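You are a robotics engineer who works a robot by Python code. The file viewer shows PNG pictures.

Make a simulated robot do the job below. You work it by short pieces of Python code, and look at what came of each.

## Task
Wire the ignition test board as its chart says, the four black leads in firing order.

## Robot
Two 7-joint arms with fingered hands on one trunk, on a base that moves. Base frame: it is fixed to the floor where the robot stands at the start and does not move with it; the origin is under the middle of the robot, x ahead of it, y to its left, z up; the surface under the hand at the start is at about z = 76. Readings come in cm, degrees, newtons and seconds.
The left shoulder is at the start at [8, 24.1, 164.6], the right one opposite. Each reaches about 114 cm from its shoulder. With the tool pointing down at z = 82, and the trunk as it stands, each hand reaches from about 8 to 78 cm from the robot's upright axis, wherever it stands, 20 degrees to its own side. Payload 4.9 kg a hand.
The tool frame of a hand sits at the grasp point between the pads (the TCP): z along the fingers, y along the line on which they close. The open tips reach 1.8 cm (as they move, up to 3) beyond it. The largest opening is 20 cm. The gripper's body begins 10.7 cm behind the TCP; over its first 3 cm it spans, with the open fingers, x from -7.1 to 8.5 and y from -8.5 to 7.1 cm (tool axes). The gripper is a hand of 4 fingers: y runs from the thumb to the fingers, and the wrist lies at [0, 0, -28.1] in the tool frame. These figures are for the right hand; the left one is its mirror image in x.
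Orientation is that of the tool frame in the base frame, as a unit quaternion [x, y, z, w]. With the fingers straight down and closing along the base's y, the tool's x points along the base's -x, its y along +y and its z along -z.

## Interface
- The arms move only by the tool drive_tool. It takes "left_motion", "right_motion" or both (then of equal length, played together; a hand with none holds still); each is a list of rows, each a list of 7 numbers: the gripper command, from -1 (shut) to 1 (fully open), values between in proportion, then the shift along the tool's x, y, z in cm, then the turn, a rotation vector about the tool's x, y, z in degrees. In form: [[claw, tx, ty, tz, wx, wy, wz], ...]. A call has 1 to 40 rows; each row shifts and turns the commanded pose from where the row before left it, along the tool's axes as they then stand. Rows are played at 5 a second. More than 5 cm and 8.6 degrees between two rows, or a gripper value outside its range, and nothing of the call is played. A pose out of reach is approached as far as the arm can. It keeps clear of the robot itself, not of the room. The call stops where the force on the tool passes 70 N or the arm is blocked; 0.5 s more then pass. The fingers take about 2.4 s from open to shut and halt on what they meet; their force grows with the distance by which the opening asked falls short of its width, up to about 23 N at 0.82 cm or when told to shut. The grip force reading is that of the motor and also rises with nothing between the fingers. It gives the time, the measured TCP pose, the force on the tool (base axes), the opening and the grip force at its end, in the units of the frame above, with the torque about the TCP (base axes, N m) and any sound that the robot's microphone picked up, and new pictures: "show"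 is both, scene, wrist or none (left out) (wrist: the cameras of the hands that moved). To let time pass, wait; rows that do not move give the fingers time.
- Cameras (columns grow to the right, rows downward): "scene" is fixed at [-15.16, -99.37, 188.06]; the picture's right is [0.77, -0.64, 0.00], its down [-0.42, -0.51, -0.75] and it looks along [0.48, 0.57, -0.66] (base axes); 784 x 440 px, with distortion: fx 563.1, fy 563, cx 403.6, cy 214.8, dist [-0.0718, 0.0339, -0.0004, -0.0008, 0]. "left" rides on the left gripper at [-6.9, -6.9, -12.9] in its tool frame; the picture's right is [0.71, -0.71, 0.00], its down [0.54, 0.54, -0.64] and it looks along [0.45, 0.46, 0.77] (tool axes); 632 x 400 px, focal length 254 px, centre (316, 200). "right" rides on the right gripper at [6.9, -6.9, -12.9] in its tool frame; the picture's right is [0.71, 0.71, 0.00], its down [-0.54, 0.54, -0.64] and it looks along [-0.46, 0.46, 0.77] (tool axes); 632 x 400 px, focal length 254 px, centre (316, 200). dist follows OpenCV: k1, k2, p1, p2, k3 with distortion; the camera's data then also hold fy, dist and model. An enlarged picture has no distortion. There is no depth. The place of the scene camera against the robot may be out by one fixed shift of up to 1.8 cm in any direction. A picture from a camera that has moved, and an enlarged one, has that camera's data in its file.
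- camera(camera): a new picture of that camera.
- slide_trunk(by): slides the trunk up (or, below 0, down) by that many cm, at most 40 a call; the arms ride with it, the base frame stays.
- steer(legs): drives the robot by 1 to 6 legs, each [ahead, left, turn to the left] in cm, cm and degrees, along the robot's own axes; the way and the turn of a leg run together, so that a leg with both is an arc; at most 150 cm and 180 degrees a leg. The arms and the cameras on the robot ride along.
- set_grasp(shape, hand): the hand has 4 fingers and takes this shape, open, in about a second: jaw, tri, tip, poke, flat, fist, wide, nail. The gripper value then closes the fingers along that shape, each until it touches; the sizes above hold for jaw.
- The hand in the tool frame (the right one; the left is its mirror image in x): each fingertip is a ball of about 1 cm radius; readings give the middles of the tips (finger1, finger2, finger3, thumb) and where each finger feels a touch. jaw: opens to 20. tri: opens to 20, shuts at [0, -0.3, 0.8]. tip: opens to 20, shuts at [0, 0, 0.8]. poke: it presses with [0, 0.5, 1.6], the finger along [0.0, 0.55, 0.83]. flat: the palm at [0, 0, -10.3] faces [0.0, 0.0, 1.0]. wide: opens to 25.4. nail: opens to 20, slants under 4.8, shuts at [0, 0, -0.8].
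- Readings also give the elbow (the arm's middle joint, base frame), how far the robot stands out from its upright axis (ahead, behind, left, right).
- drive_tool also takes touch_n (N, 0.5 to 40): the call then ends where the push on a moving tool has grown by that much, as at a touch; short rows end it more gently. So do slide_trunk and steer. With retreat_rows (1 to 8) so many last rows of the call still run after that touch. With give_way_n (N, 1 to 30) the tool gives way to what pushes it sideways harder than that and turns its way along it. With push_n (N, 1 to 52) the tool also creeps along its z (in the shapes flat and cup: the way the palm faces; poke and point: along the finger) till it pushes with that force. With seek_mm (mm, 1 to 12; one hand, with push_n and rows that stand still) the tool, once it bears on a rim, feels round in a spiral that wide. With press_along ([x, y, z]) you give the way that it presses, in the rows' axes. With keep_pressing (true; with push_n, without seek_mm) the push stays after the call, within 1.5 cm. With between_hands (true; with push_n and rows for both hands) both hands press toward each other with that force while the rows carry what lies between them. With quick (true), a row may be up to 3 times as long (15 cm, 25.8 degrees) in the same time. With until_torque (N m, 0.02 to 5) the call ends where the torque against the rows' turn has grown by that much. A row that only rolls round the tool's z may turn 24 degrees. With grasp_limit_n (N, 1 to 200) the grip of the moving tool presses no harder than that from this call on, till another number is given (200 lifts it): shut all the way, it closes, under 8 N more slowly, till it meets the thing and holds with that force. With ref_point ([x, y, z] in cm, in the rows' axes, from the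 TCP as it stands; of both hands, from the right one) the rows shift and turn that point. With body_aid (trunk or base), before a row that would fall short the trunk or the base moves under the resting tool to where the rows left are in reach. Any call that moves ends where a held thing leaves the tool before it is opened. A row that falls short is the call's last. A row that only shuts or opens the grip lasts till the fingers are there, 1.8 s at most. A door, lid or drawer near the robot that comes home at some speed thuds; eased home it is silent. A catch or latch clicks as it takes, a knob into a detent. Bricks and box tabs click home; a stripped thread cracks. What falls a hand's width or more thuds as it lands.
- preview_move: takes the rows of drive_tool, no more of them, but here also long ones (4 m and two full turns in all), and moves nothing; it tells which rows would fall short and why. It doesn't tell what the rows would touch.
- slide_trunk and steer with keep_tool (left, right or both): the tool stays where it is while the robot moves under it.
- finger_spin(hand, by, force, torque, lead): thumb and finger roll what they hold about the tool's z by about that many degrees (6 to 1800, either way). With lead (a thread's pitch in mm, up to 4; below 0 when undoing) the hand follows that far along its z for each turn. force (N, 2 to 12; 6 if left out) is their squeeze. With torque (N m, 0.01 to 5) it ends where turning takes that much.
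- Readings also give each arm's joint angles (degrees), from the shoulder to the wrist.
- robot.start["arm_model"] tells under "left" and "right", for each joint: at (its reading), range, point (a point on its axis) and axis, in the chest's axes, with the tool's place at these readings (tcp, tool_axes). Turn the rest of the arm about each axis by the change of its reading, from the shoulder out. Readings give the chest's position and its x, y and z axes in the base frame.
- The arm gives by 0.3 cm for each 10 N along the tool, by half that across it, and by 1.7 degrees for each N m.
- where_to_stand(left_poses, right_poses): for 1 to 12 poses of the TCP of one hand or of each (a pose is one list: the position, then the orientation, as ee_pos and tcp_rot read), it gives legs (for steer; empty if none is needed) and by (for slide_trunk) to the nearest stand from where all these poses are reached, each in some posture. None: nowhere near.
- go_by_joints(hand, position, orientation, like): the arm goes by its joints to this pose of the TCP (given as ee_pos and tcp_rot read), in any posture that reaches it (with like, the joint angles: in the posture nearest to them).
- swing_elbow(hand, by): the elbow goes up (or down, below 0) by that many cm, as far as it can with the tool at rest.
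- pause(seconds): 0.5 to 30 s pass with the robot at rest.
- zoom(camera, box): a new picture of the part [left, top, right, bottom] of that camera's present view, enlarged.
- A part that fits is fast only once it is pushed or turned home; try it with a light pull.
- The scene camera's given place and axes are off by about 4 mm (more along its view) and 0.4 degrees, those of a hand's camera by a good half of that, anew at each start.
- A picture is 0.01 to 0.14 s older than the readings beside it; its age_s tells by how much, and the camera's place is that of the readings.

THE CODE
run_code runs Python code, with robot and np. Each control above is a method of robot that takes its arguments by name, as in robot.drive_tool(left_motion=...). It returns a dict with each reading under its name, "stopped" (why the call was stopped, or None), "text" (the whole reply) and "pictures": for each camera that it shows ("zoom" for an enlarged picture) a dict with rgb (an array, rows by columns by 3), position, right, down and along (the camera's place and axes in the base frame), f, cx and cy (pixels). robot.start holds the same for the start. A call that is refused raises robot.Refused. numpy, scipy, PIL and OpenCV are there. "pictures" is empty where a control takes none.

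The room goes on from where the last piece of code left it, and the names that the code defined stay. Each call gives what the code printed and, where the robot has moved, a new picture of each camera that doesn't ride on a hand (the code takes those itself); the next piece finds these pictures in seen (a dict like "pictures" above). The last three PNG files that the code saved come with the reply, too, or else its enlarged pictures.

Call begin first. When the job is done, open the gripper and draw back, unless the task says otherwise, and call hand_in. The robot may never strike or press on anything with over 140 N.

Request:
begin()

```text
The code runs in /workdir/runs/start0.
time: 0.0
left_ee_pos: [57.89, 47.78, 108.0]
left_tcp_rot: [0.0, 1.0, 0.0, -0.002]
left_wrist_force: [0.1, 0.0, 0.2]
left_moment: [0.02, 0.01, 0.03]
left_grip_width: 19.99
left_grip_force: 0.0
left_shape: jaw
left_fingertips: [[-11.03, -0.05, 0.83], [0.01, 10.95, 0.82], [10.95, 0.02, 0.83], [0.01, -10.94, 0.86]]
left_joint angles: [19.4, 15.2, 7.4, 100.1, -2.1, -115.1, 62.6]
left_elbow: [22.5, 29.61, 122.33]
right_ee_pos: [58.61, -4.05, 104.29]
right_tcp_rot: [0.0, 1.0, 0.0, -0.001]
right_wrist_force: [0.6, -0.8, -0.1]
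right_moment: [-0.02, 0.0, 0.0]
right_grip_width: 20.0
right_grip_force: 0.2
right_shape: jaw
right_fingertips: [[10.96, -0.04, 0.76], [0.01, 10.94, 0.78], [-10.91, 0.06, 0.87], [0.0, -11.03, 0.75]]
right_joint angles: [-11.1, 12.9, -12.5, 98.0, 2.9, -110.5, -65.7]
right_elbow: [21.56, -20.36, 121.97]
trunk travel left (down, up): [-66.4, 17.6]
robot x, y, heading: [-0.16, -0.13, 0.0]
stands out: [70.6, 30.0, 59.9, 33.1]
chest position: [0.5, 0.11, 164.64]
chest axes: [[1.0, 0.0, -0.0036], [0.0, 1.0, -0.0012], [0.0036, 0.0012, 1.0]]
at 0 s; pictures: scene
```

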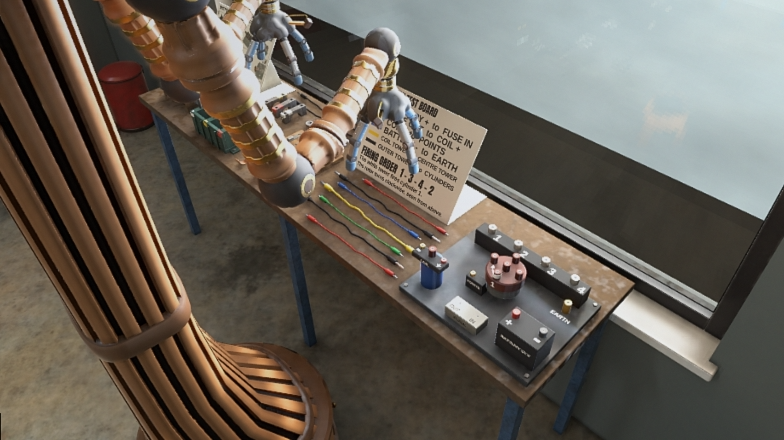

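```python
from PIL import Image
import os
def save(p,name,scale=1):
    im=Image.fromarray(p['rgb'])
    if scale!=1: im=im.resize((int(im.width*scale),int(im.height*scale)),Image.LANCZOS)
    im.save(name)
z=robot.zoom(camera='scene',box=[330,80,510,240]); save(z['pictures']['zoom'],'a.png')
z=robot.zoom(camera='scene',box=[390,200,620,400]); save(z['pictures']['zoom'],'b.png')
r=robot.camera(camera='right'); save(r['pictures']['right'],'c.png',2)
print({k:v for k,v in r['pictures']['right'].items() if k!='rgb'})
print(robot.start.keys())
print(robot.start['arm_model'])
print(z['pictures']['zoom']['rgb'].shape)
```

```text
{'position': array([ 51.51, -11.11, 117.13]), 'right': array([-0.7076,  0.7066,  0.0009]), 'down': array([0.5424, 0.5424, 0.6415]), 'along': array([ 0.4527,  0.4544, -0.7671]), 'f': 253.8, 'cx': 316.0, 'cy': 200.0, 'age_s': 0.045}
dict_keys(['stopped', 'text', 'time', 'left_ee_pos', 'left_tcp_rot', 'left_wrist_force', 'left_moment', 'left_grip_width', 'left_grip_force', 'left_shape', 'left_fingertips', 'left_joint angles', 'left_elbow', 'right_ee_pos', 'right_tcp_rot', 'right_wrist_force', 'right_moment', 'right_grip_width', 'right_grip_force', 'right_shape', 'right_fingertips', 'right_joint angles', 'right_elbow', 'trunk travel left (down, up)', 'robot x, y, heading', 'stands out', 'chest position', 'chest axes', 'pictures', 'arm_model'])
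{'left': {'at': [19.36, 15.21, 7.39, 100.14, -2.07, -115.08, 62.61], 'range': [[-107.0, 107.0], [-66.0, 124.0], [-147.0, 147.0], [2.0, 147.0], [-164.0, 164.0], [-115.0, 115.0], [-172.0, 172.0]], 'point': [[7.37, 23.89, 11.1], [7.41, 23.9, 0.07], [10.78, 25.08, -12.86], [22.19, 29.66, -41.95], [34.43, 35.83, -40.01], [56.93, 47.51, -27.96], [56.97, 47.52, -34.96]], 'axis': [[-0.0036, -0.0012, 1.0], [0.3316, -0.9434, 0.0001], [-0.251, -0.0881, 0.964], [0.4458, -0.8945, 0.0343], [-0.8016, -0.416, -0.4293], [0.4599, -0.8879, 0.0016], [-0.0061, -0.0014, 1.0]], 'slides': [False, False, False, False, False, False, False], 'tcp': [57.1, 47.55, -56.03], 'tool_axes': [[-1.0, 0.0001, -0.0061], [0.0001, 1.0, 0.0014], [0.0061, 0.0014, -1.0]]}, 'right': {'at': [-11.07, 12.91, -12.47, 98.03, 2.9, -110.48, -65.74], 'range': [[-107.0, 107.0], [-66.0, 124.0], [-147.0, 147.0], [2.0, 147.0], [-164.0, 164.0], [-115.0, 115.0], [-172.0, 172.0]], 'point': [[7.37, -24.3, 11.04], [7.41, -24.29, 0.01], [10.4, -23.7, -13.05], [21.06, -20.69, -42.62], [33.75, -15.2, -41.79], [57.66, -4.41, -31.8], [57.7, -4.4, -38.8]], 'axis': [[0.0036, 0.0012, -1.0], [0.192, -0.9814, -0.0005], [0.2227, 0.044, -0.9739], [0.3939, -0.9179, 0.0486], [0.8519, 0.3844, 0.3557], [0.4109, -0.9117, 0.0013], [0.0061, 0.0014, -1.0]], 'slides': [False, False, False, False, False, False, False], 'tcp': [57.83, -4.37, -59.87], 'tool_axes': [[-1.0, 0.0, -0.0061], [-0.0001, 1.0, 0.0014], [0.0061, 0.0014, -1.0]]}}
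(443, 784, 3)
at 0 s; pictures: a.png, b.png, c.png
```

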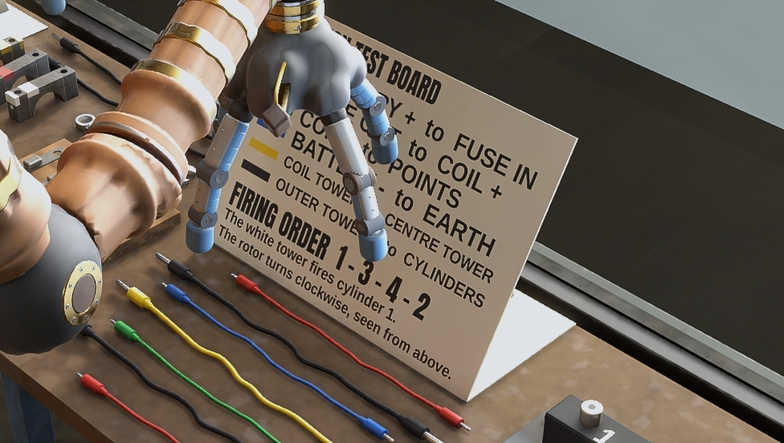

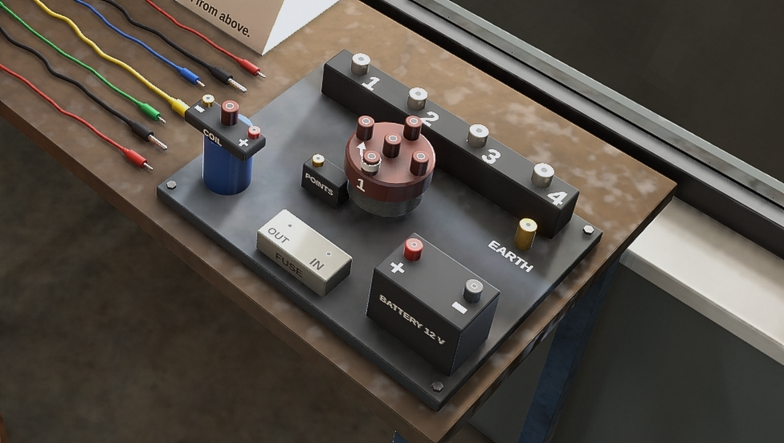

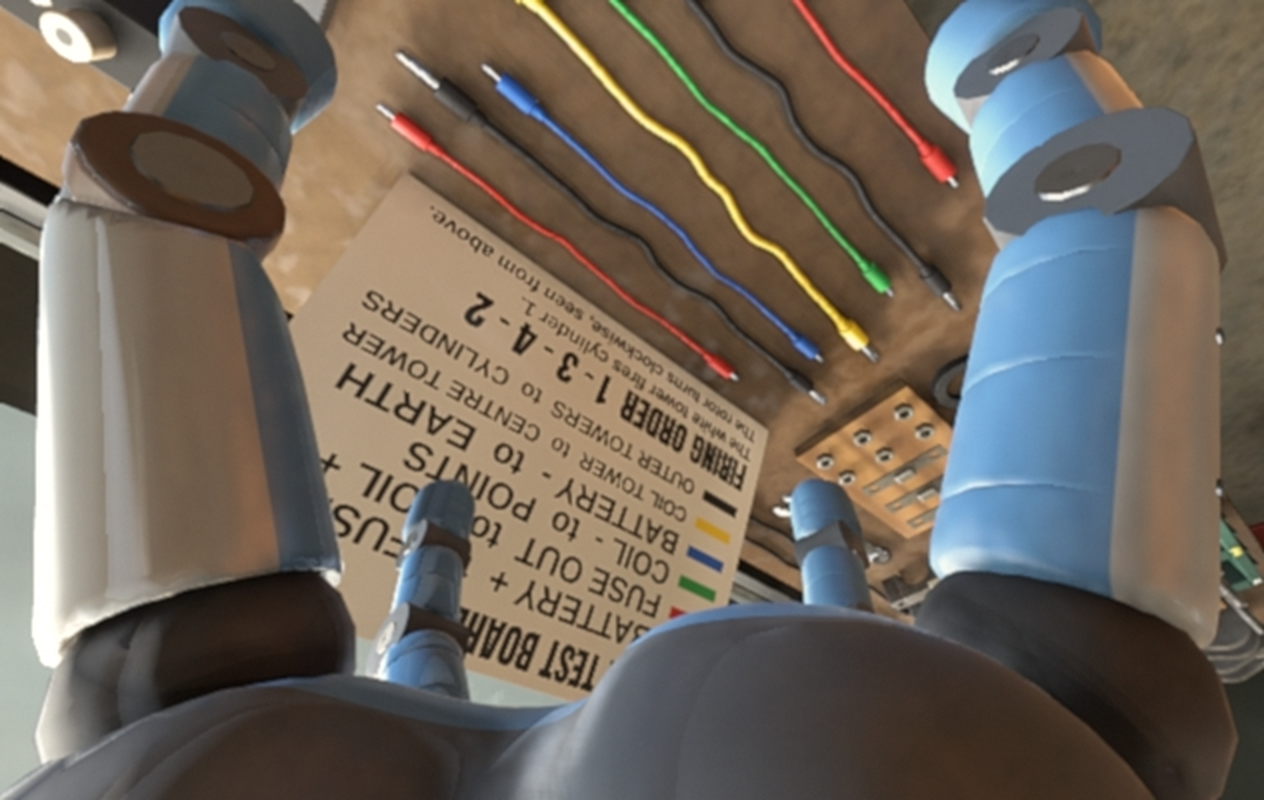

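```python
z=robot.zoom(camera='scene',box=[150,20,380,180]); save(z['pictures']['zoom'],'a.png')
r=robot.camera(camera='left'); save(r['pictures']['left'],'b.png',2)
z=robot.zoom(camera='right',box=[130,90,410,360]); 
Image.fromarray(z['pictures']['zoom']['rgb']).rotate(180).resize((1264,800)).save('c.png')
print({k:v for k,v in r['pictures']['left'].items() if k!='rgb'})
print({k:v for k,v in z['pictures']['zoom'].items() if k!='rgb'})
print({k:v for k,v in robot.start['pictures']['scene'].items() if k!='rgb'})
```

```text
{'position': array([ 65.  ,  40.76, 120.93]), 'right': array([-0.7075, -0.7067,  0.0022]), 'down': array([-0.5408,  0.5434,  0.6422]), 'along': array([-0.455 ,  0.4531, -0.7666]), 'f': 253.8, 'cx': 316.0, 'cy': 200.0, 'age_s': 0.023}
{'position': array([ 51.51, -11.11, 117.13]), 'right': array([-0.7076,  0.7066,  0.0009]), 'down': array([0.5424, 0.5424, 0.6415]), 'along': array([ 0.4527,  0.4544, -0.7671]), 'f': 376.0, 'cx': 384.1, 'cy': 163.0, 'age_s': 0.045}
{'position': array([-15.16, -99.37, 188.06]), 'right': array([ 0.7669, -0.6417,  0.    ]), 'down': array([-0.425 , -0.508 , -0.7492]), 'along': array([ 0.4808,  0.5746, -0.6623]), 'f': 563.1, 'cx': 403.6, 'cy': 214.8, 'fy': 563.0, 'dist': array([-0.0718,  0.0339, -0.0004, -0.0008,  0.    ]), 'model': 'radial', 'age_s': 0.1}
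at 0 s; pictures: a.png, b.png, c.png
```

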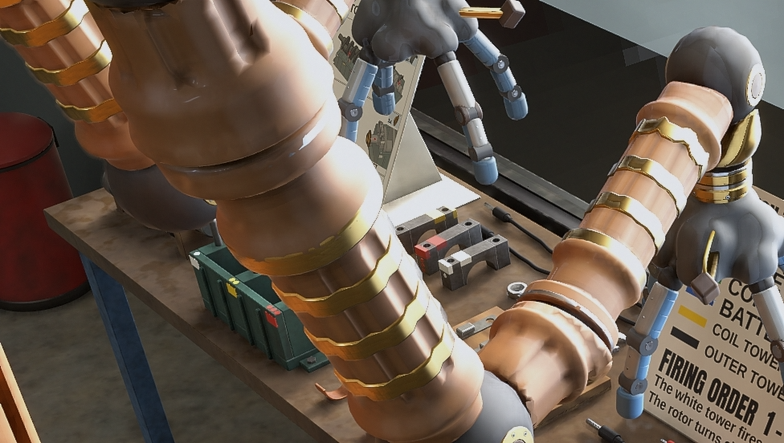

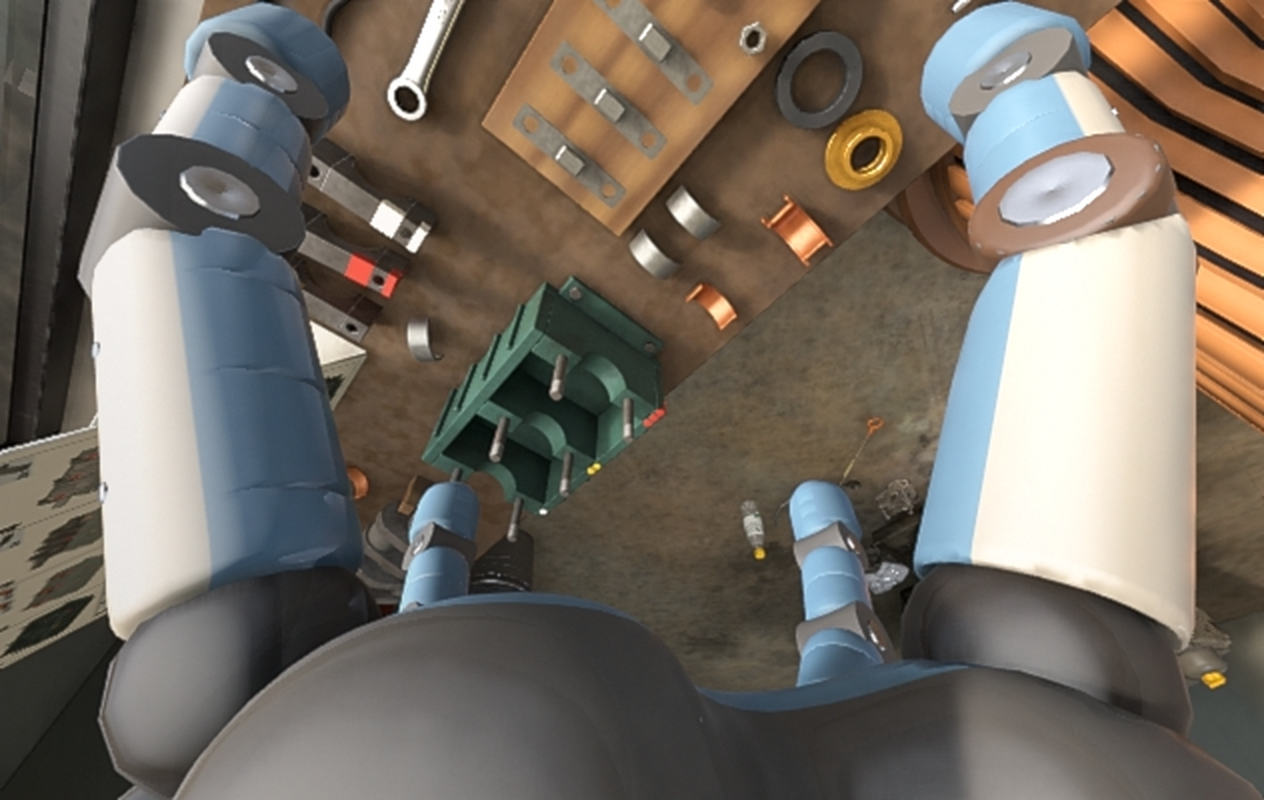

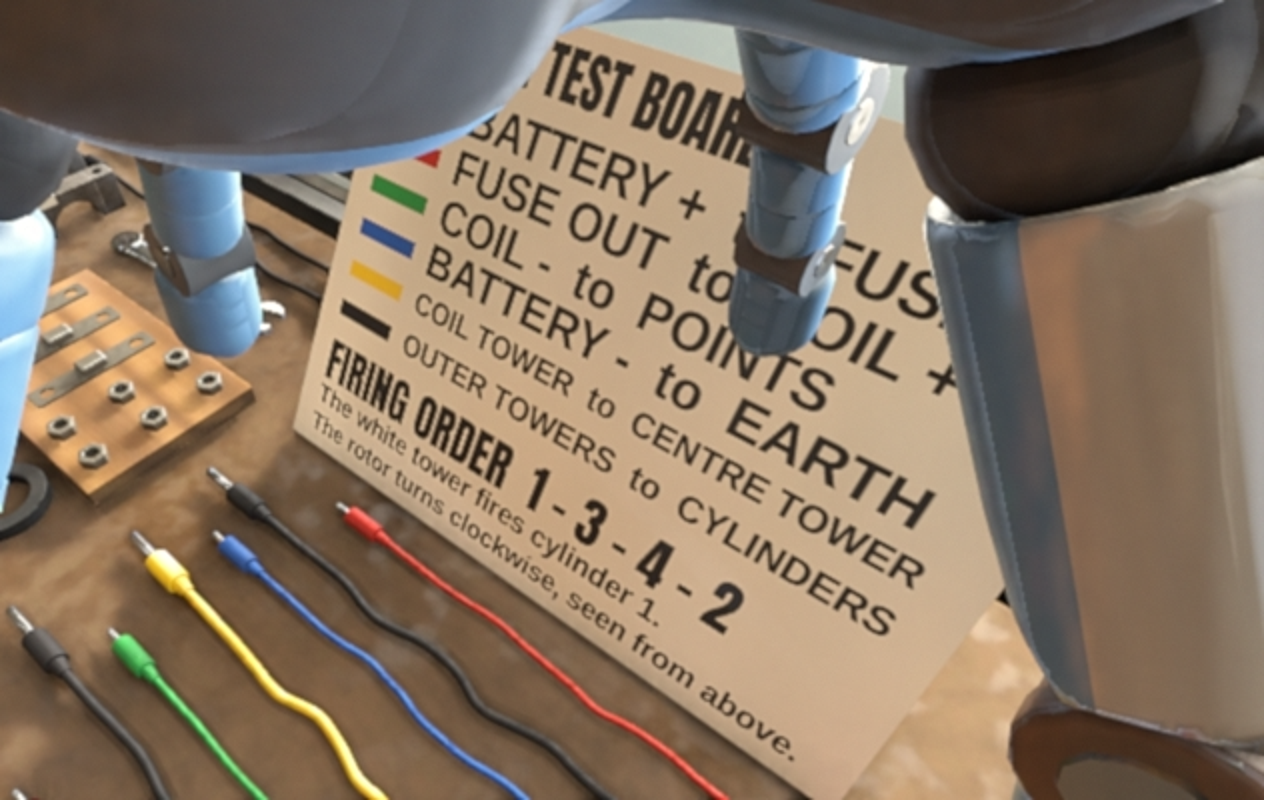

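```python
import cv2, json
from scipy.spatial.transform import Rotation as Rot, Slerp
np.set_printoptions(precision=2,suppress=True,linewidth=160)
def ray(p,u,v):
    if 'dist' in p and p.get('dist') is not None and np.any(p['dist']):
        K=np.array([[p['f'],0,p['cx']],[0,p.get('fy',p['f']),p['cy']],[0,0,1.]])
        x,y=cv2.undistortPoints(np.array([[[u,v]]],float),K,np.array(p['dist'],float))[0,0]
    else:
        x=(u-p['cx'])/p['f']; y=(v-p['cy'])/p['f']
    d=np.array(p['along'])+x*np.array(p['right'])+y*np.array(p['down'])
    return np.array(p['position'],float),d/np.linalg.norm(d)
def onz(p,u,v,z):
    o,d=ray(p,u,v); return o+d*(z-o[2])/d[2]
def proj(p,X):
    d=np.array(X,float)-np.array(p['position']); zz=d@p['along']
    x=d@p['right']/zz; y=d@p['down']/zz
    if 'dist' in p and p.get('dist') is not None and np.any(p['dist']):
        k1,k2,p1,p2,k3=p['dist']; r2=x*x+y*y; k=1+k1*r2+k2*r2*r2+k3*r2**3
        x,y=x*k+2*p1*x*y+p2*(r2+2*x*x), y*k+p1*(r2+2*y*y)+2*p2*x*y
    return np.array([p['cx']+p['f']*x,p['cy']+p.get('fy',p['f'])*y])
def tri(rays):
    A=np.zeros((3,3));b=np.zeros(3)
    for o,d in rays:
        M=np.eye(3)-np.outer(d,d);A+=M;b+=M@o
    X=np.linalg.solve(A,b)
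    return X,[float(np.linalg.norm(np.cross(X-o,d))) for o,d in rays]
S0=robot.start['pictures']['scene']
for n,(u,v,z) in dict(corner_fr=(523,404,76),corner_br=(635,286,76),corner_fl=(139,97,76),board_fl=(400,287,77),board_fr=(527,385,77),board_br=(601,305,77),chart_r=(447,226,76),red1a=(309,217,76.5),red1b=(394,274,76.5),red2a=(364,182,76.5),red2b=(446,234,76.5),blk=(286,77,76.5)).items():
    print(n,onz(S0,u,v,z))
R0=robot.camera(camera='right')['pictures']['right']
for n,(u,v) in dict(chart_r=(410/2,172/2),chart_l=(768/2,428/2),red1a=(955/2,186/2),red2b=(378/2,107/2),red2a=(738/2,378/2)).items():
    print(n,onz(R0,u,v,76.3))
print(tri([ray(S0,488,129),ray(R0,0,204)]))
```

```text
corner_fr [ 46.05 -67.09  76.  ]
corner_br [ 95.04 -63.59  76.  ]
corner_fl [ 30.51 120.92  76.  ]
board_fl [ 46.53 -24.19  77.  ]
board_fr [ 49.75 -64.81  77.  ]
board_br [ 81.75 -61.84  77.  ]
chart_r [ 72.79 -14.15  76.  ]
red1a [43.55 14.76 76.5 ]
red1b [ 48.51 -19.28  76.5 ]
red2a [66.28 17.73 76.5 ]
red2b [ 69.84 -16.83  76.5 ]
blk [83.93 95.52 76.5 ]
chart_r [ 71.57 -14.91  76.3 ]
chart_l [67.87 26.49 76.3 ]
red1a [42.6  15.48 76.3 ]
red2b [ 69.23 -18.73  76.3 ]
red2a [65.97 18.61 76.3 ]
(array([ 79.8 , -18.68, 105.03]), [3.4437516053450477, 3.443751605345031])
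at 0 s; pictures: none, as the robot has not moved
```

```python
ST={'last':robot.start}
G={'left':1.0,'right':1.0}
def upd(r):
    if 'left_ee_pos' in r: ST['last']=r
    return r
def pose(h):
    r=ST['last']; return np.array(r[h+'_ee_pos'],float),Rot.from_quat(r[h+'_tcp_rot'])
def RZ(a): return Rot.from_euler('z',a,degrees=True)
def RX(a): return Rot.from_euler('x',a,degrees=True)
def RY(a): return Rot.from_euler('y',a,degrees=True)
DOWN=Rot.from_quat([0,1,0,0])
def rows_between(p0,R0_,p1,R1,g,step=3.0,rstep=7.0,n=None):
    ang=np.degrees((R0_.inv()*R1).magnitude())
    if n is None: n=max(1,int(np.ceil(np.linalg.norm(p1-p0)/step)),int(np.ceil(ang/rstep)))
    rv=(R0_.inv()*R1).as_rotvec()/n
    rows=[];Rc=R0_
    for i in range(n):
        rows.append([float(g)]+[float(v) for v in Rc.inv().apply((p1-p0)/n)]+[float(v) for v in np.degrees(rv)])
        Rc=Rc*Rot.from_rotvec(rv)
    return rows
def brief(r,h):
    print(h,'t=%.1f'%r['time'],'pos',r[h+'_ee_pos'],'F',r[h+'_wrist_force'],'w',r[h+'_grip_width'],'gf',r[h+'_grip_force'],'stop:',r['stopped'])
def move(h,p=None,R=None,g=None,step=3.0,rstep=7.0,quiet=False,**kw):
    p0,R0_=pose(h)
    p=p0 if p is None else np.array(p,float); R=R0_ if R is None else R
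    if g is not None: G[h]=g
    rows=rows_between(p0,R0_,p,R,G[h],step,rstep)
    for i in range(0,len(rows),40):
        r=upd(robot.drive_tool(**{h+'_motion':rows[i:i+40]},**kw))
        if r['stopped']: break
    p2,R2=pose(h)
    if not quiet or r['stopped']:
        brief(r,h); print('   err',p2-p,'%.1f deg'%np.degrees((R2.inv()*R).magnitude()))
    return r
def grip(h,g,n=1,**kw):
    G[h]=g
    return upd(robot.drive_tool(**{h+'_motion':[[g,0,0,0,0,0,0]]*n},**kw))
r=move('right',[45,-12,115],DOWN)
print(r['text'])
for s in ['tip','nail','tri','jaw','poke']:
    r=upd(robot.set_grasp(shape=s,hand='right'))
    print(s,'open',r['right_grip_width'],r['right_fingertips'])
    if s=='poke': break
    for g in [-0.5,-0.7,-0.85,-1]:
        r=grip('right',g,2)
        print('  ',g,r['right_grip_width'],r['right_fingertips'])
    if s in('nail','tri'):
        z=robot.zoom(camera='scene',box=[280,60,460,200]); save(z['pictures']['zoom'],s+'.png')
```

```text
right t=6.4 pos [44.65, -12.38, 115.17] F [0.1, -0.3, -0.7] w 20.0 gf 0.1 stop: None
   err [-0.35 -0.38  0.17] 0.1 deg
time: 6.4
left_ee_pos: [57.85, 47.71, 108.04]
left_tcp_rot: [0.0, 1.0, 0.0, -0.002]
left_wrist_force: [0.1, -0.8, 0.3]
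left_moment: [0.03, 0.03, -0.01]
left_grip_width: 19.99
left_grip_force: 0.0
left_shape: jaw
left_fingertips: [[-11.03, -0.05, 0.83], [0.01, 10.95, 0.82], [10.95, 0.02, 0.83], [0.01, -10.94, 0.86]]
left_joint angles: [19.4, 15.3, 7.4, 100.2, -2.1, -115.2, 62.5]
left_elbow: [22.78, 29.91, 122.57]
right_ee_pos: [44.65, -12.38, 115.17]
right_tcp_rot: [0.0, 1.0, 0.0, -0.001]
right_wrist_force: [0.1, -0.3, -0.7]
right_moment: [0.01, 0.0, -0.02]
right_grip_width: 20.0
right_grip_force: 0.1
right_shape: jaw
right_fingertips: [[10.96, -0.04, 0.76], [0.01, 10.94, 0.78], [-10.91, 0.06, 0.87], [0.0, -11.03, 0.75]]
right_joint angles: [52.1, 63.3, -110.1, 130.7, 57.1, -93.5, -7.7]
right_elbow: [35.06, -52.69, 143.1]
right joints allow a turn about the tool's z of: [200.0, -190.0]
trunk travel left (down, up): [-66.4, 17.6]
robot x, y, heading: [-0.16, -0.13, 0.0]
stands out: [69.9, 30.0, 59.8, 60.6]
chest position: [0.66, 0.07, 164.55]
chest axes: [[1.0, -0.0001, -0.0036], [0.0001, 1.0, 0.0], [0.0036, 0.0, 1.0]]
tip open 20.0 [[14.2, 0.07, -1.05], [0.01, 10.94, 0.78], [-14.24, 0.02, -0.97], [0.0, -11.03, 0.75]]
   -0.5 4.97 [[14.6, -0.09, -1.34], [0.04, 3.51, 0.74], [-14.6, -0.02, -1.28], [-0.01, -3.58, 0.81]]
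   -0.7 3.07 [[14.59, 0.01, -1.42], [0.03, 2.54, 0.79], [-14.65, -0.01, -1.42], [0.03, -2.52, 0.77]]
   -0.85 1.46 [[14.4, -0.09, -1.03], [0.04, 1.66, 0.78], [-14.42, 0.02, -1.09], [-0.01, -1.7, 0.83]]
   -1 0.0 [[13.61, 0.02, -0.41], [-0.06, 0.71, 0.85], [-13.58, 0.06, -0.43], [0.01, -0.61, 0.78]]
nail open 18.65 [[14.65, -0.01, -1.24], [0.02, 10.5, 1.03], [-14.57, 0.01, -1.32], [0.01, -10.41, 1.02]]
   -0.5 5.03 [[14.4, 0.03, -1.07], [0.04, 3.43, -0.73], [-14.51, 0.01, -1.05], [0.0, -3.5, -0.56]]
   -0.7 2.98 [[13.65, -0.02, -0.61], [-0.01, 2.47, -0.85], [-13.69, 0.02, -0.59], [0.0, -2.52, -0.79]]
   -0.85 1.45 [[14.31, 0.02, -1.07], [0.02, 1.66, -0.81], [-14.62, -0.02, -1.29], [0.02, -1.73, -0.85]]
   -1 0.0 [[13.53, 0.09, -0.4], [0.08, 0.71, -0.82], [-13.65, 0.05, -0.46], [0.01, -0.55, -0.92]]
tri open 19.26 [[11.04, 0.07, 0.8], [0.05, 9.87, 1.16], [-11.04, 0.03, 0.84], [-0.04, -10.54, 1.02]]
   -0.5 5.03 [[3.5, 0.05, 0.81], [0.03, 3.51, 0.86], [-3.5, 0.0, 0.71], [0.0, -3.43, 0.82]]
   -0.7 2.93 [[2.43, -0.01, 0.83], [0.06, 2.35, 0.81], [-2.39, -0.04, 0.87], [-0.02, -2.49, 0.82]]
   -0.85 1.41 [[1.7, 0.02, 0.81], [-0.05, 1.71, 0.79], [-1.73, 0.04, 0.81], [0.12, -1.78, 0.71]]
   -1 0.0 [[0.98, 0.1, 0.94], [-0.03, 0.98, 0.84], [-0.99, 0.03, 0.88], [0.0, -0.79, 0.92]]
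jaw open 19.06 [[10.07, -0.02, 1.19], [0.04, 10.2, 1.11], [-10.63, 0.05, 0.88], [-0.04, -10.29, 1.05]]
   -0.5 4.98 [[3.41, -0.09, 0.77], [0.0, 3.38, 0.87], [-3.41, -0.03, 0.77], [-0.01, -3.44, 0.8]]
   -0.7 2.9 [[2.36, -0.01, 0.7], [0.0, 2.2, 0.65], [-2.22, 0.06, 0.81], [0.02, -2.36, 0.83]]
   -0.85 1.5 [[1.33, -0.07, 0.67], [-0.01, 1.4, 0.53], [-1.18, 0.03, 0.62], [-0.02, -1.49, 0.71]]
   -1 0.0 [[0.96, -0.02, 0.88], [-0.03, 0.97, 0.85], [-0.83, 0.08, 0.92], [0.03, -0.92, 0.75]]
poke open 0.0 [[3.13, 0.03, -3.46], [0.02, 3.18, -3.78], [-3.24, 0.08, -3.49], [0.0, 0.45, 0.55]]
at 41 s; pictures: scene, nail.png, tri.png
```

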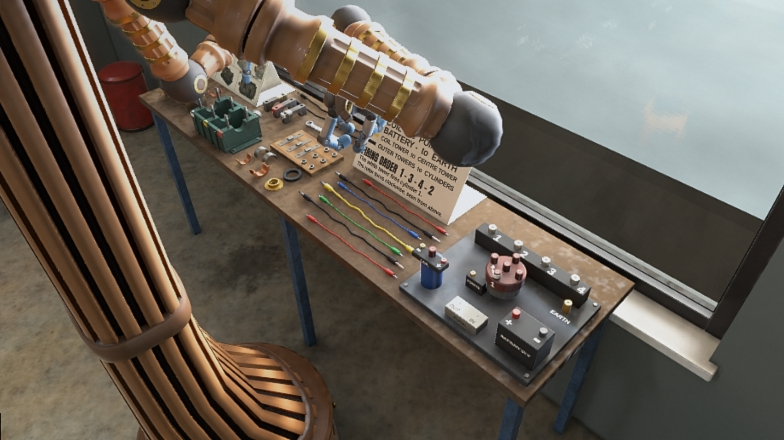

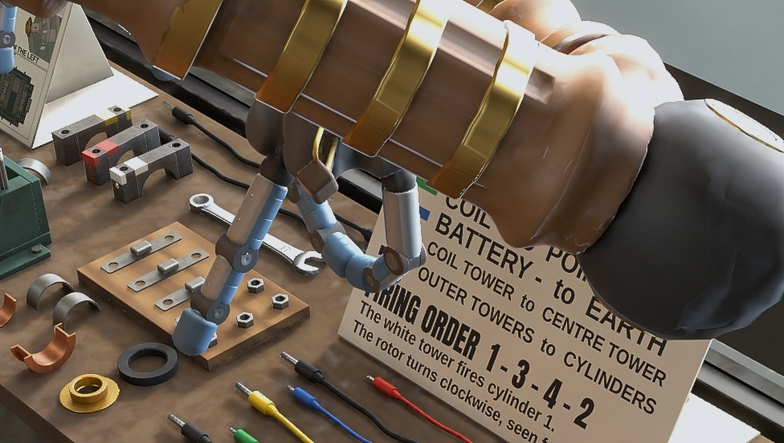

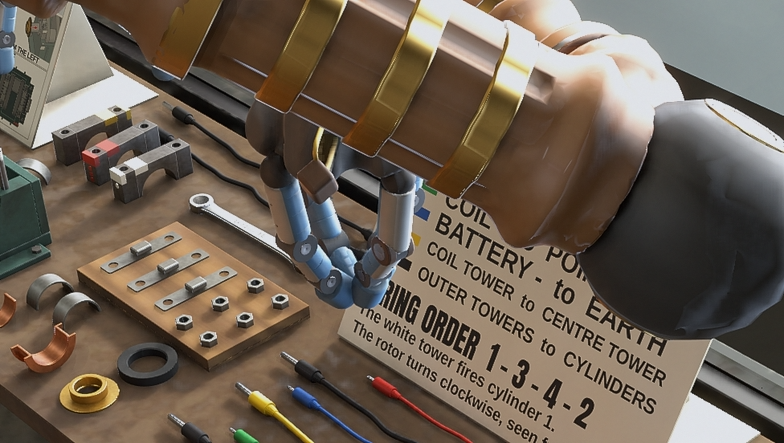

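```python
import time
def zoom(cam,box,name=None,scale=1):
    z=robot.zoom(camera=cam,box=[int(round(b)) for b in box])['pictures']['zoom']
    if name: save(z,name,scale)
    return z
Za=zoom('scene',[375,215,505,289],'a.png',1.6)
Zb=zoom('scene',[468,218,598,292],'b.png',1.6)
Zc=zoom('scene',[440,280,580,360],'c.png',1.6)
```

```text
at 41 s; pictures: a.png, b.png, c.png
```

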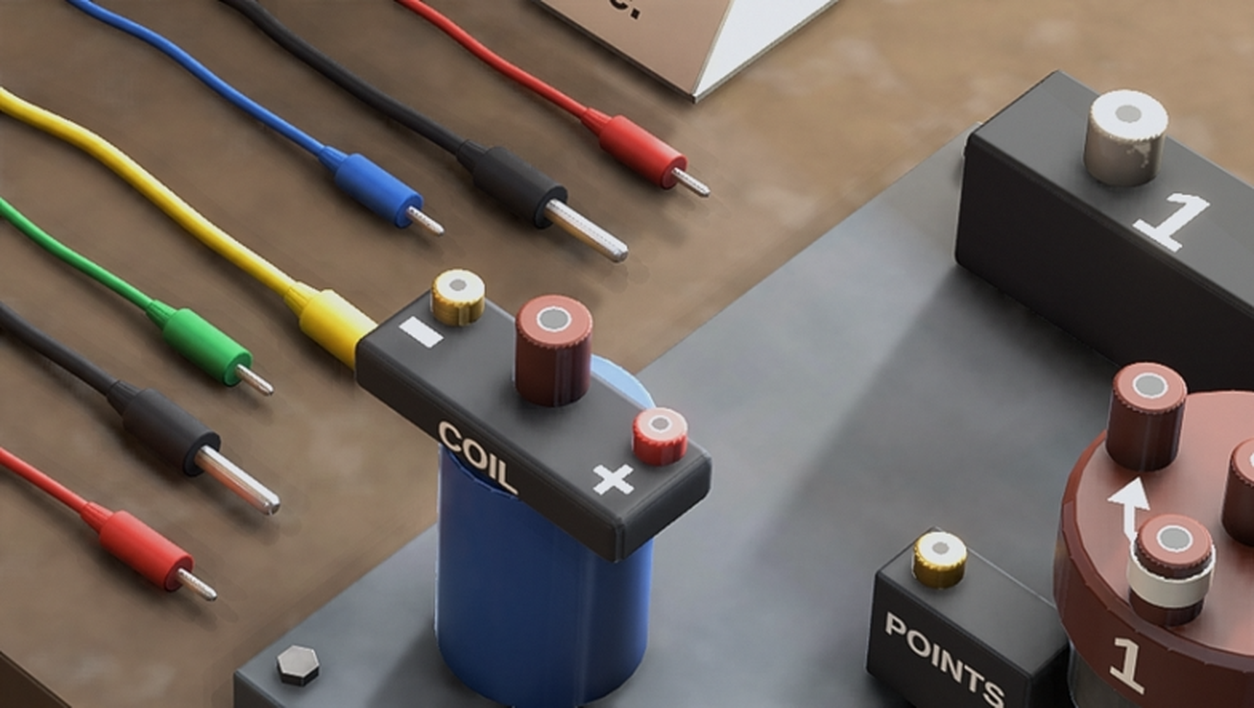

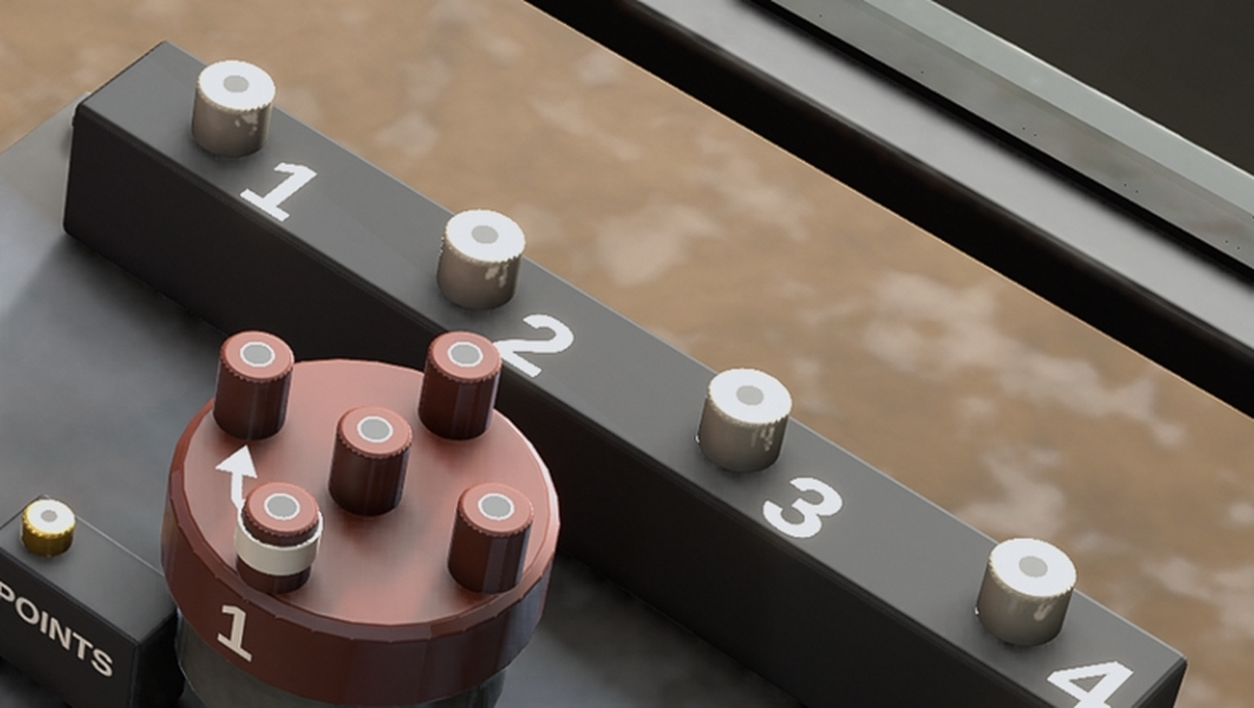

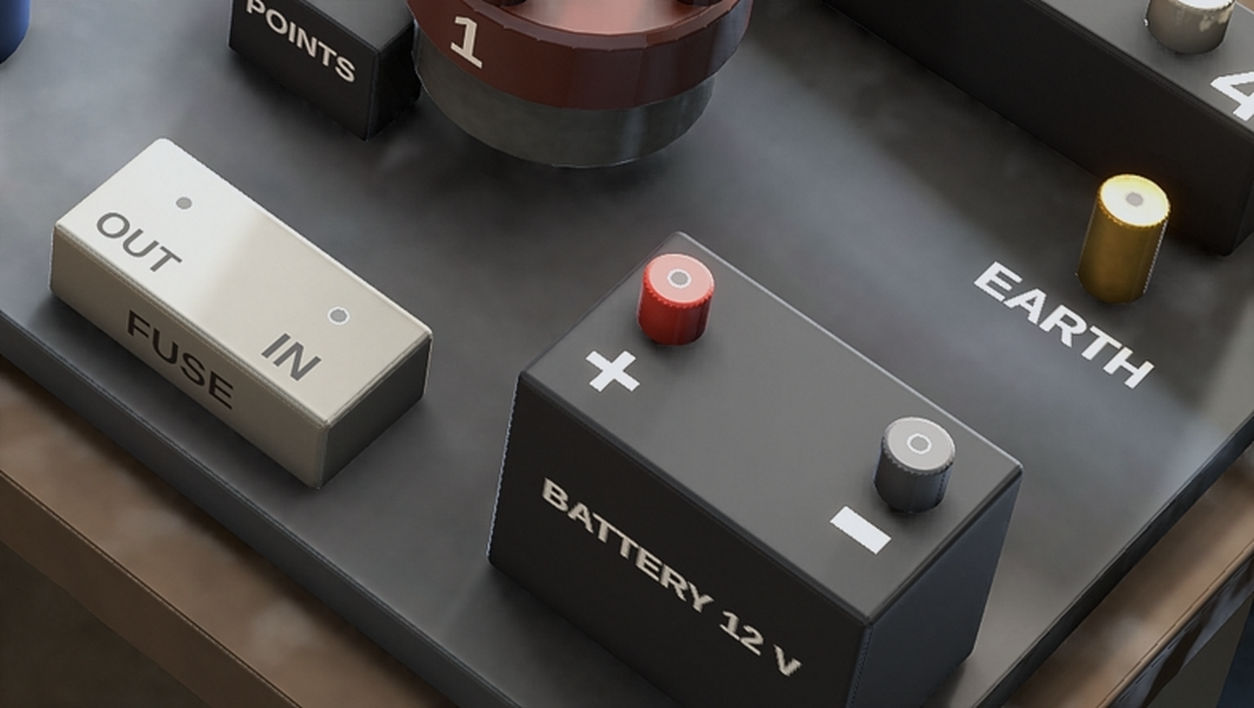

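```python
r=upd(robot.set_grasp(shape='tip',hand='right')); G['right']=1
move('left',[42,45,104],DOWN)
r=upd(robot.steer(legs=[[4,-33,0]]))
print(r['text'])
```

```text
left t=43.6 pos [41.92, 44.87, 104.12] F [0.3, 0.9, -0.2] w 19.99 gf 0.1 stop: None
   err [-0.08 -0.13  0.12] 0.3 deg
time: 46.0
left_ee_pos: [45.97, 12.59, 103.9]
left_tcp_rot: [0.0, 1.0, 0.0, 0.0]
left_wrist_force: [-0.4, 0.2, -0.4]
left_moment: [-0.04, -0.04, -0.03]
left_grip_width: 19.99
left_grip_force: 0.0
left_shape: jaw
left_fingertips: [[-11.03, -0.05, 0.83], [0.01, 10.95, 0.82], [10.95, 0.02, 0.83], [0.01, -10.94, 0.86]]
left_joint angles: [21.0, -5.5, 10.0, 118.8, 1.1, -113.2, 59.5]
left_elbow: [11.32, -7.86, 119.67]
right_ee_pos: [48.54, -44.63, 115.18]
right_tcp_rot: [0.0, 1.0, 0.0, -0.001]
right_wrist_force: [-0.2, 0.2, 0.1]
right_moment: [0.0, 0.02, -0.02]
right_grip_width: 19.91
right_grip_force: 0.0
right_shape: tip
right_fingertips: [[14.63, -0.02, -1.35], [0.04, 11.02, 0.81], [-14.45, 0.04, -1.09], [-0.04, -11.01, 0.81]]
right_joint angles: [52.1, 63.3, -110.0, 130.6, 57.2, -93.4, -7.8]
right_elbow: [39.24, -85.58, 143.3]
trunk travel left (down, up): [-66.3, 17.7]
robot x, y, heading: [4.17, -32.77, 0.1]
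stands out: [60.4, 30.0, 57.1, 60.4]
chest position: [4.27, -32.44, 164.49]
chest axes: [[1.0, 0.0004, -0.0028], [-0.0004, 1.0, -0.0016], [0.0028, 0.0016, 1.0]]
at 46 s; pictures: scene
```

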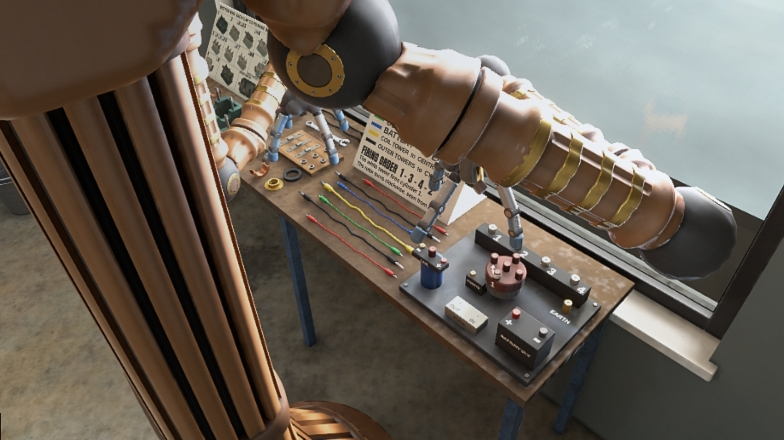

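```python
def cam(c,name=None,scale=2):
    p=robot.camera(camera=c)['pictures'][c]
    if name: save(p,name,scale)
    return p
r=move('right',[60,-48,101],DOWN)
print(r['right_joint angles'],r['right_elbow'])
V1=cam('right','a.png')
VL=cam('left','b.png')
```

```text
right t=48.5 pos [60.25, -48.19, 100.8] F [-0.9, 0.2, -0.8] w 19.91 gf 0.1 stop: None
   err [ 0.25 -0.19 -0.2 ] 0.2 deg
[49.1, 58.8, -112.6, 102.9, 53.7, -78.3, -25.9] [39.5, -82.4, 140.02]
at 49 s; pictures: scene, a.png, b.png
```

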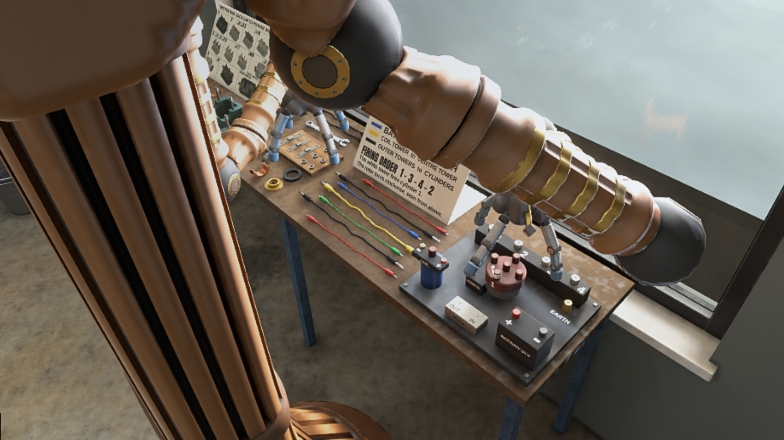

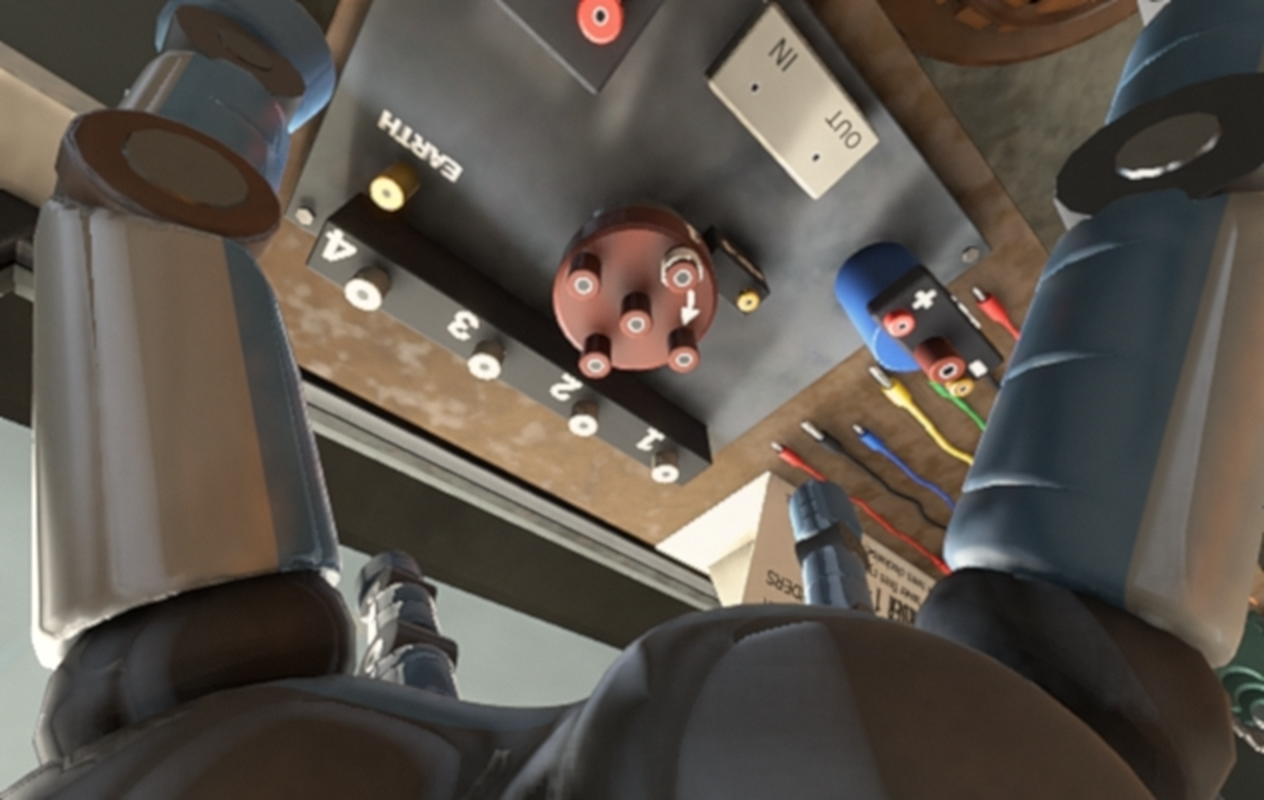

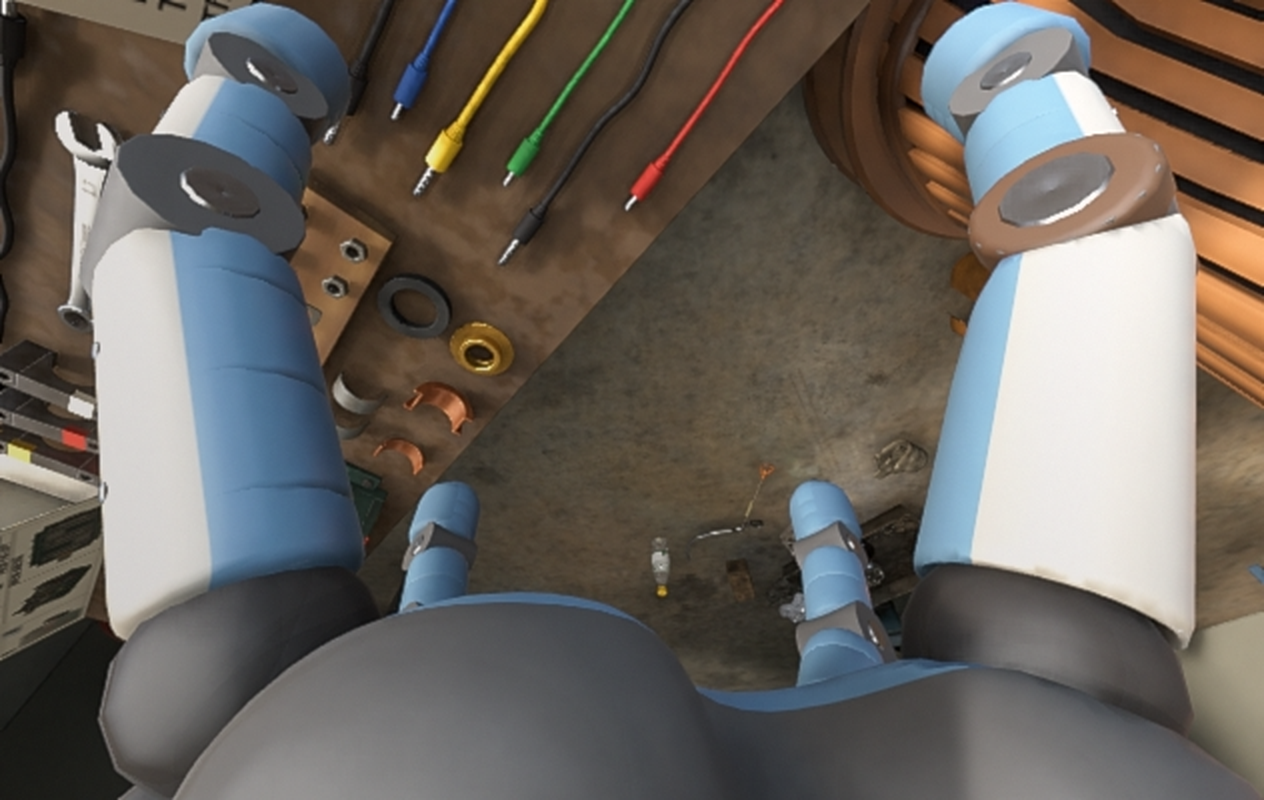

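```python
sc={'coil-':(Za,458,285),'coilT':(Za,553,319),'coil+':(Za,660,423),'points':(Za,941,548),
'c1':(Zb,236,83),'c2':(Zb,485,234),'c3':(Zb,749,394),'c4':(Zb,1033,566),
'd1':(Zb,281,506),'d3':(Zb,256,354),'d4':(Zb,464,354),'d2':(Zb,494,507),'dC':(Zb,374,429),
'fout':(Zc,184,203),'fin':(Zc,338,316),'bat+':(Zc,679,278),'bat-':(Zc,918,443),'earth':(Zc,1134,199)}
hv={'coil-':(959,388),'coilT':(947,370),'coil+':(900,323),'points':(748,301),'c1':(665,473),'c2':(583,425),'c3':(484,366),'c4':(363,294),
'd1':(682,277),'d3':(684,359),'d4':(595,364),'d2':(583,285),'dC':(636,324),'fout':(816,157),'fin':(754,88),'bat+':(600,16),'earth':(386,193)}
SK={}
for k in sc:
    p,u,v=sc[k]
    if k in hv:
        X,e=tri([ray(p,u/1.6,v/1.6),ray(V1,hv[k][0]/2,hv[k][1]/2)])
        SK[k]=X; print(k,X,np.round(e,2))
p,u,v=sc['bat-']; SK['bat-']=onz(p,u/1.6,v/1.6,SK['bat+'][2]); print(SK['bat-'])
```

```text
coil- [ 52.88 -25.51  88.71] [0.48 0.48]
coilT [ 52.83 -29.24  90.35] [0.47 0.47]
coil+ [ 53.24 -33.04  89.18] [0.55 0.55]
points [ 59.37 -37.66  84.34] [0.44 0.44]
c1 [ 75.02 -29.16  84.28] [0.52 0.52]
c2 [ 69.07 -42.71  92.55] [0.35 0.35]
c3 [ 72.1  -48.78  89.64] [0.24 0.24]
c4 [ 74.75 -56.12  87.26] [0.39 0.39]
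d1 [ 59.41 -44.9   90.89] [0.36 0.36]
d3 [ 62.82 -40.86  90.65] [0.43 0.43]
d4 [ 64.94 -45.52  93.23] [0.29 0.29]
d2 [ 62.7  -48.57  91.88] [0.17 0.17]
dC [ 62.58 -44.95  91.6 ] [0.32 0.32]
fout [ 51.29 -41.48  82.38] [0.32 0.32]
fin [ 51.75 -46.93  82.49] [0.26 0.26]
bat+ [ 54.83 -54.97  89.52] [0.1 0.1]
earth [ 70.27 -58.36  83.68] [0.22 0.22]
[ 55.4  -62.11  89.52]
at 49 s; pictures: none, as the robot has not moved
```

```python
def Y(a): return RZ(a)*DOWN
r=move('right',[60,-46,101],Y(-90)); print(r['right_joint angles'])
V2=cam('right','a.png')
r=move('right',[64,-46,101],Y(0),quiet=True)
r=move('right',[64,-46,101],Y(90)); print(r['right_joint angles'])
V3=cam('right','b.png')
```

```text
right t=51.7 pos [59.88, -46.08, 101.25] F [0.3, 0.0, 0.1] w 19.91 gf 0.0 stop: None
   err [-0.12 -0.08  0.25] 0.2 deg
[54.0, 38.6, -98.7, 103.3, 37.9, -95.0, 51.1]
right t=57.8 pos [63.78, -45.99, 101.13] F [-0.4, 1.0, 0.8] w 19.91 gf 0.0 stop: None
   err [-0.22  0.01  0.13] 0.4 deg
[37.2, 72.0, -119.9, 97.1, 66.0, -64.2, -110.0]
at 58 s; pictures: scene, a.png, b.png
```

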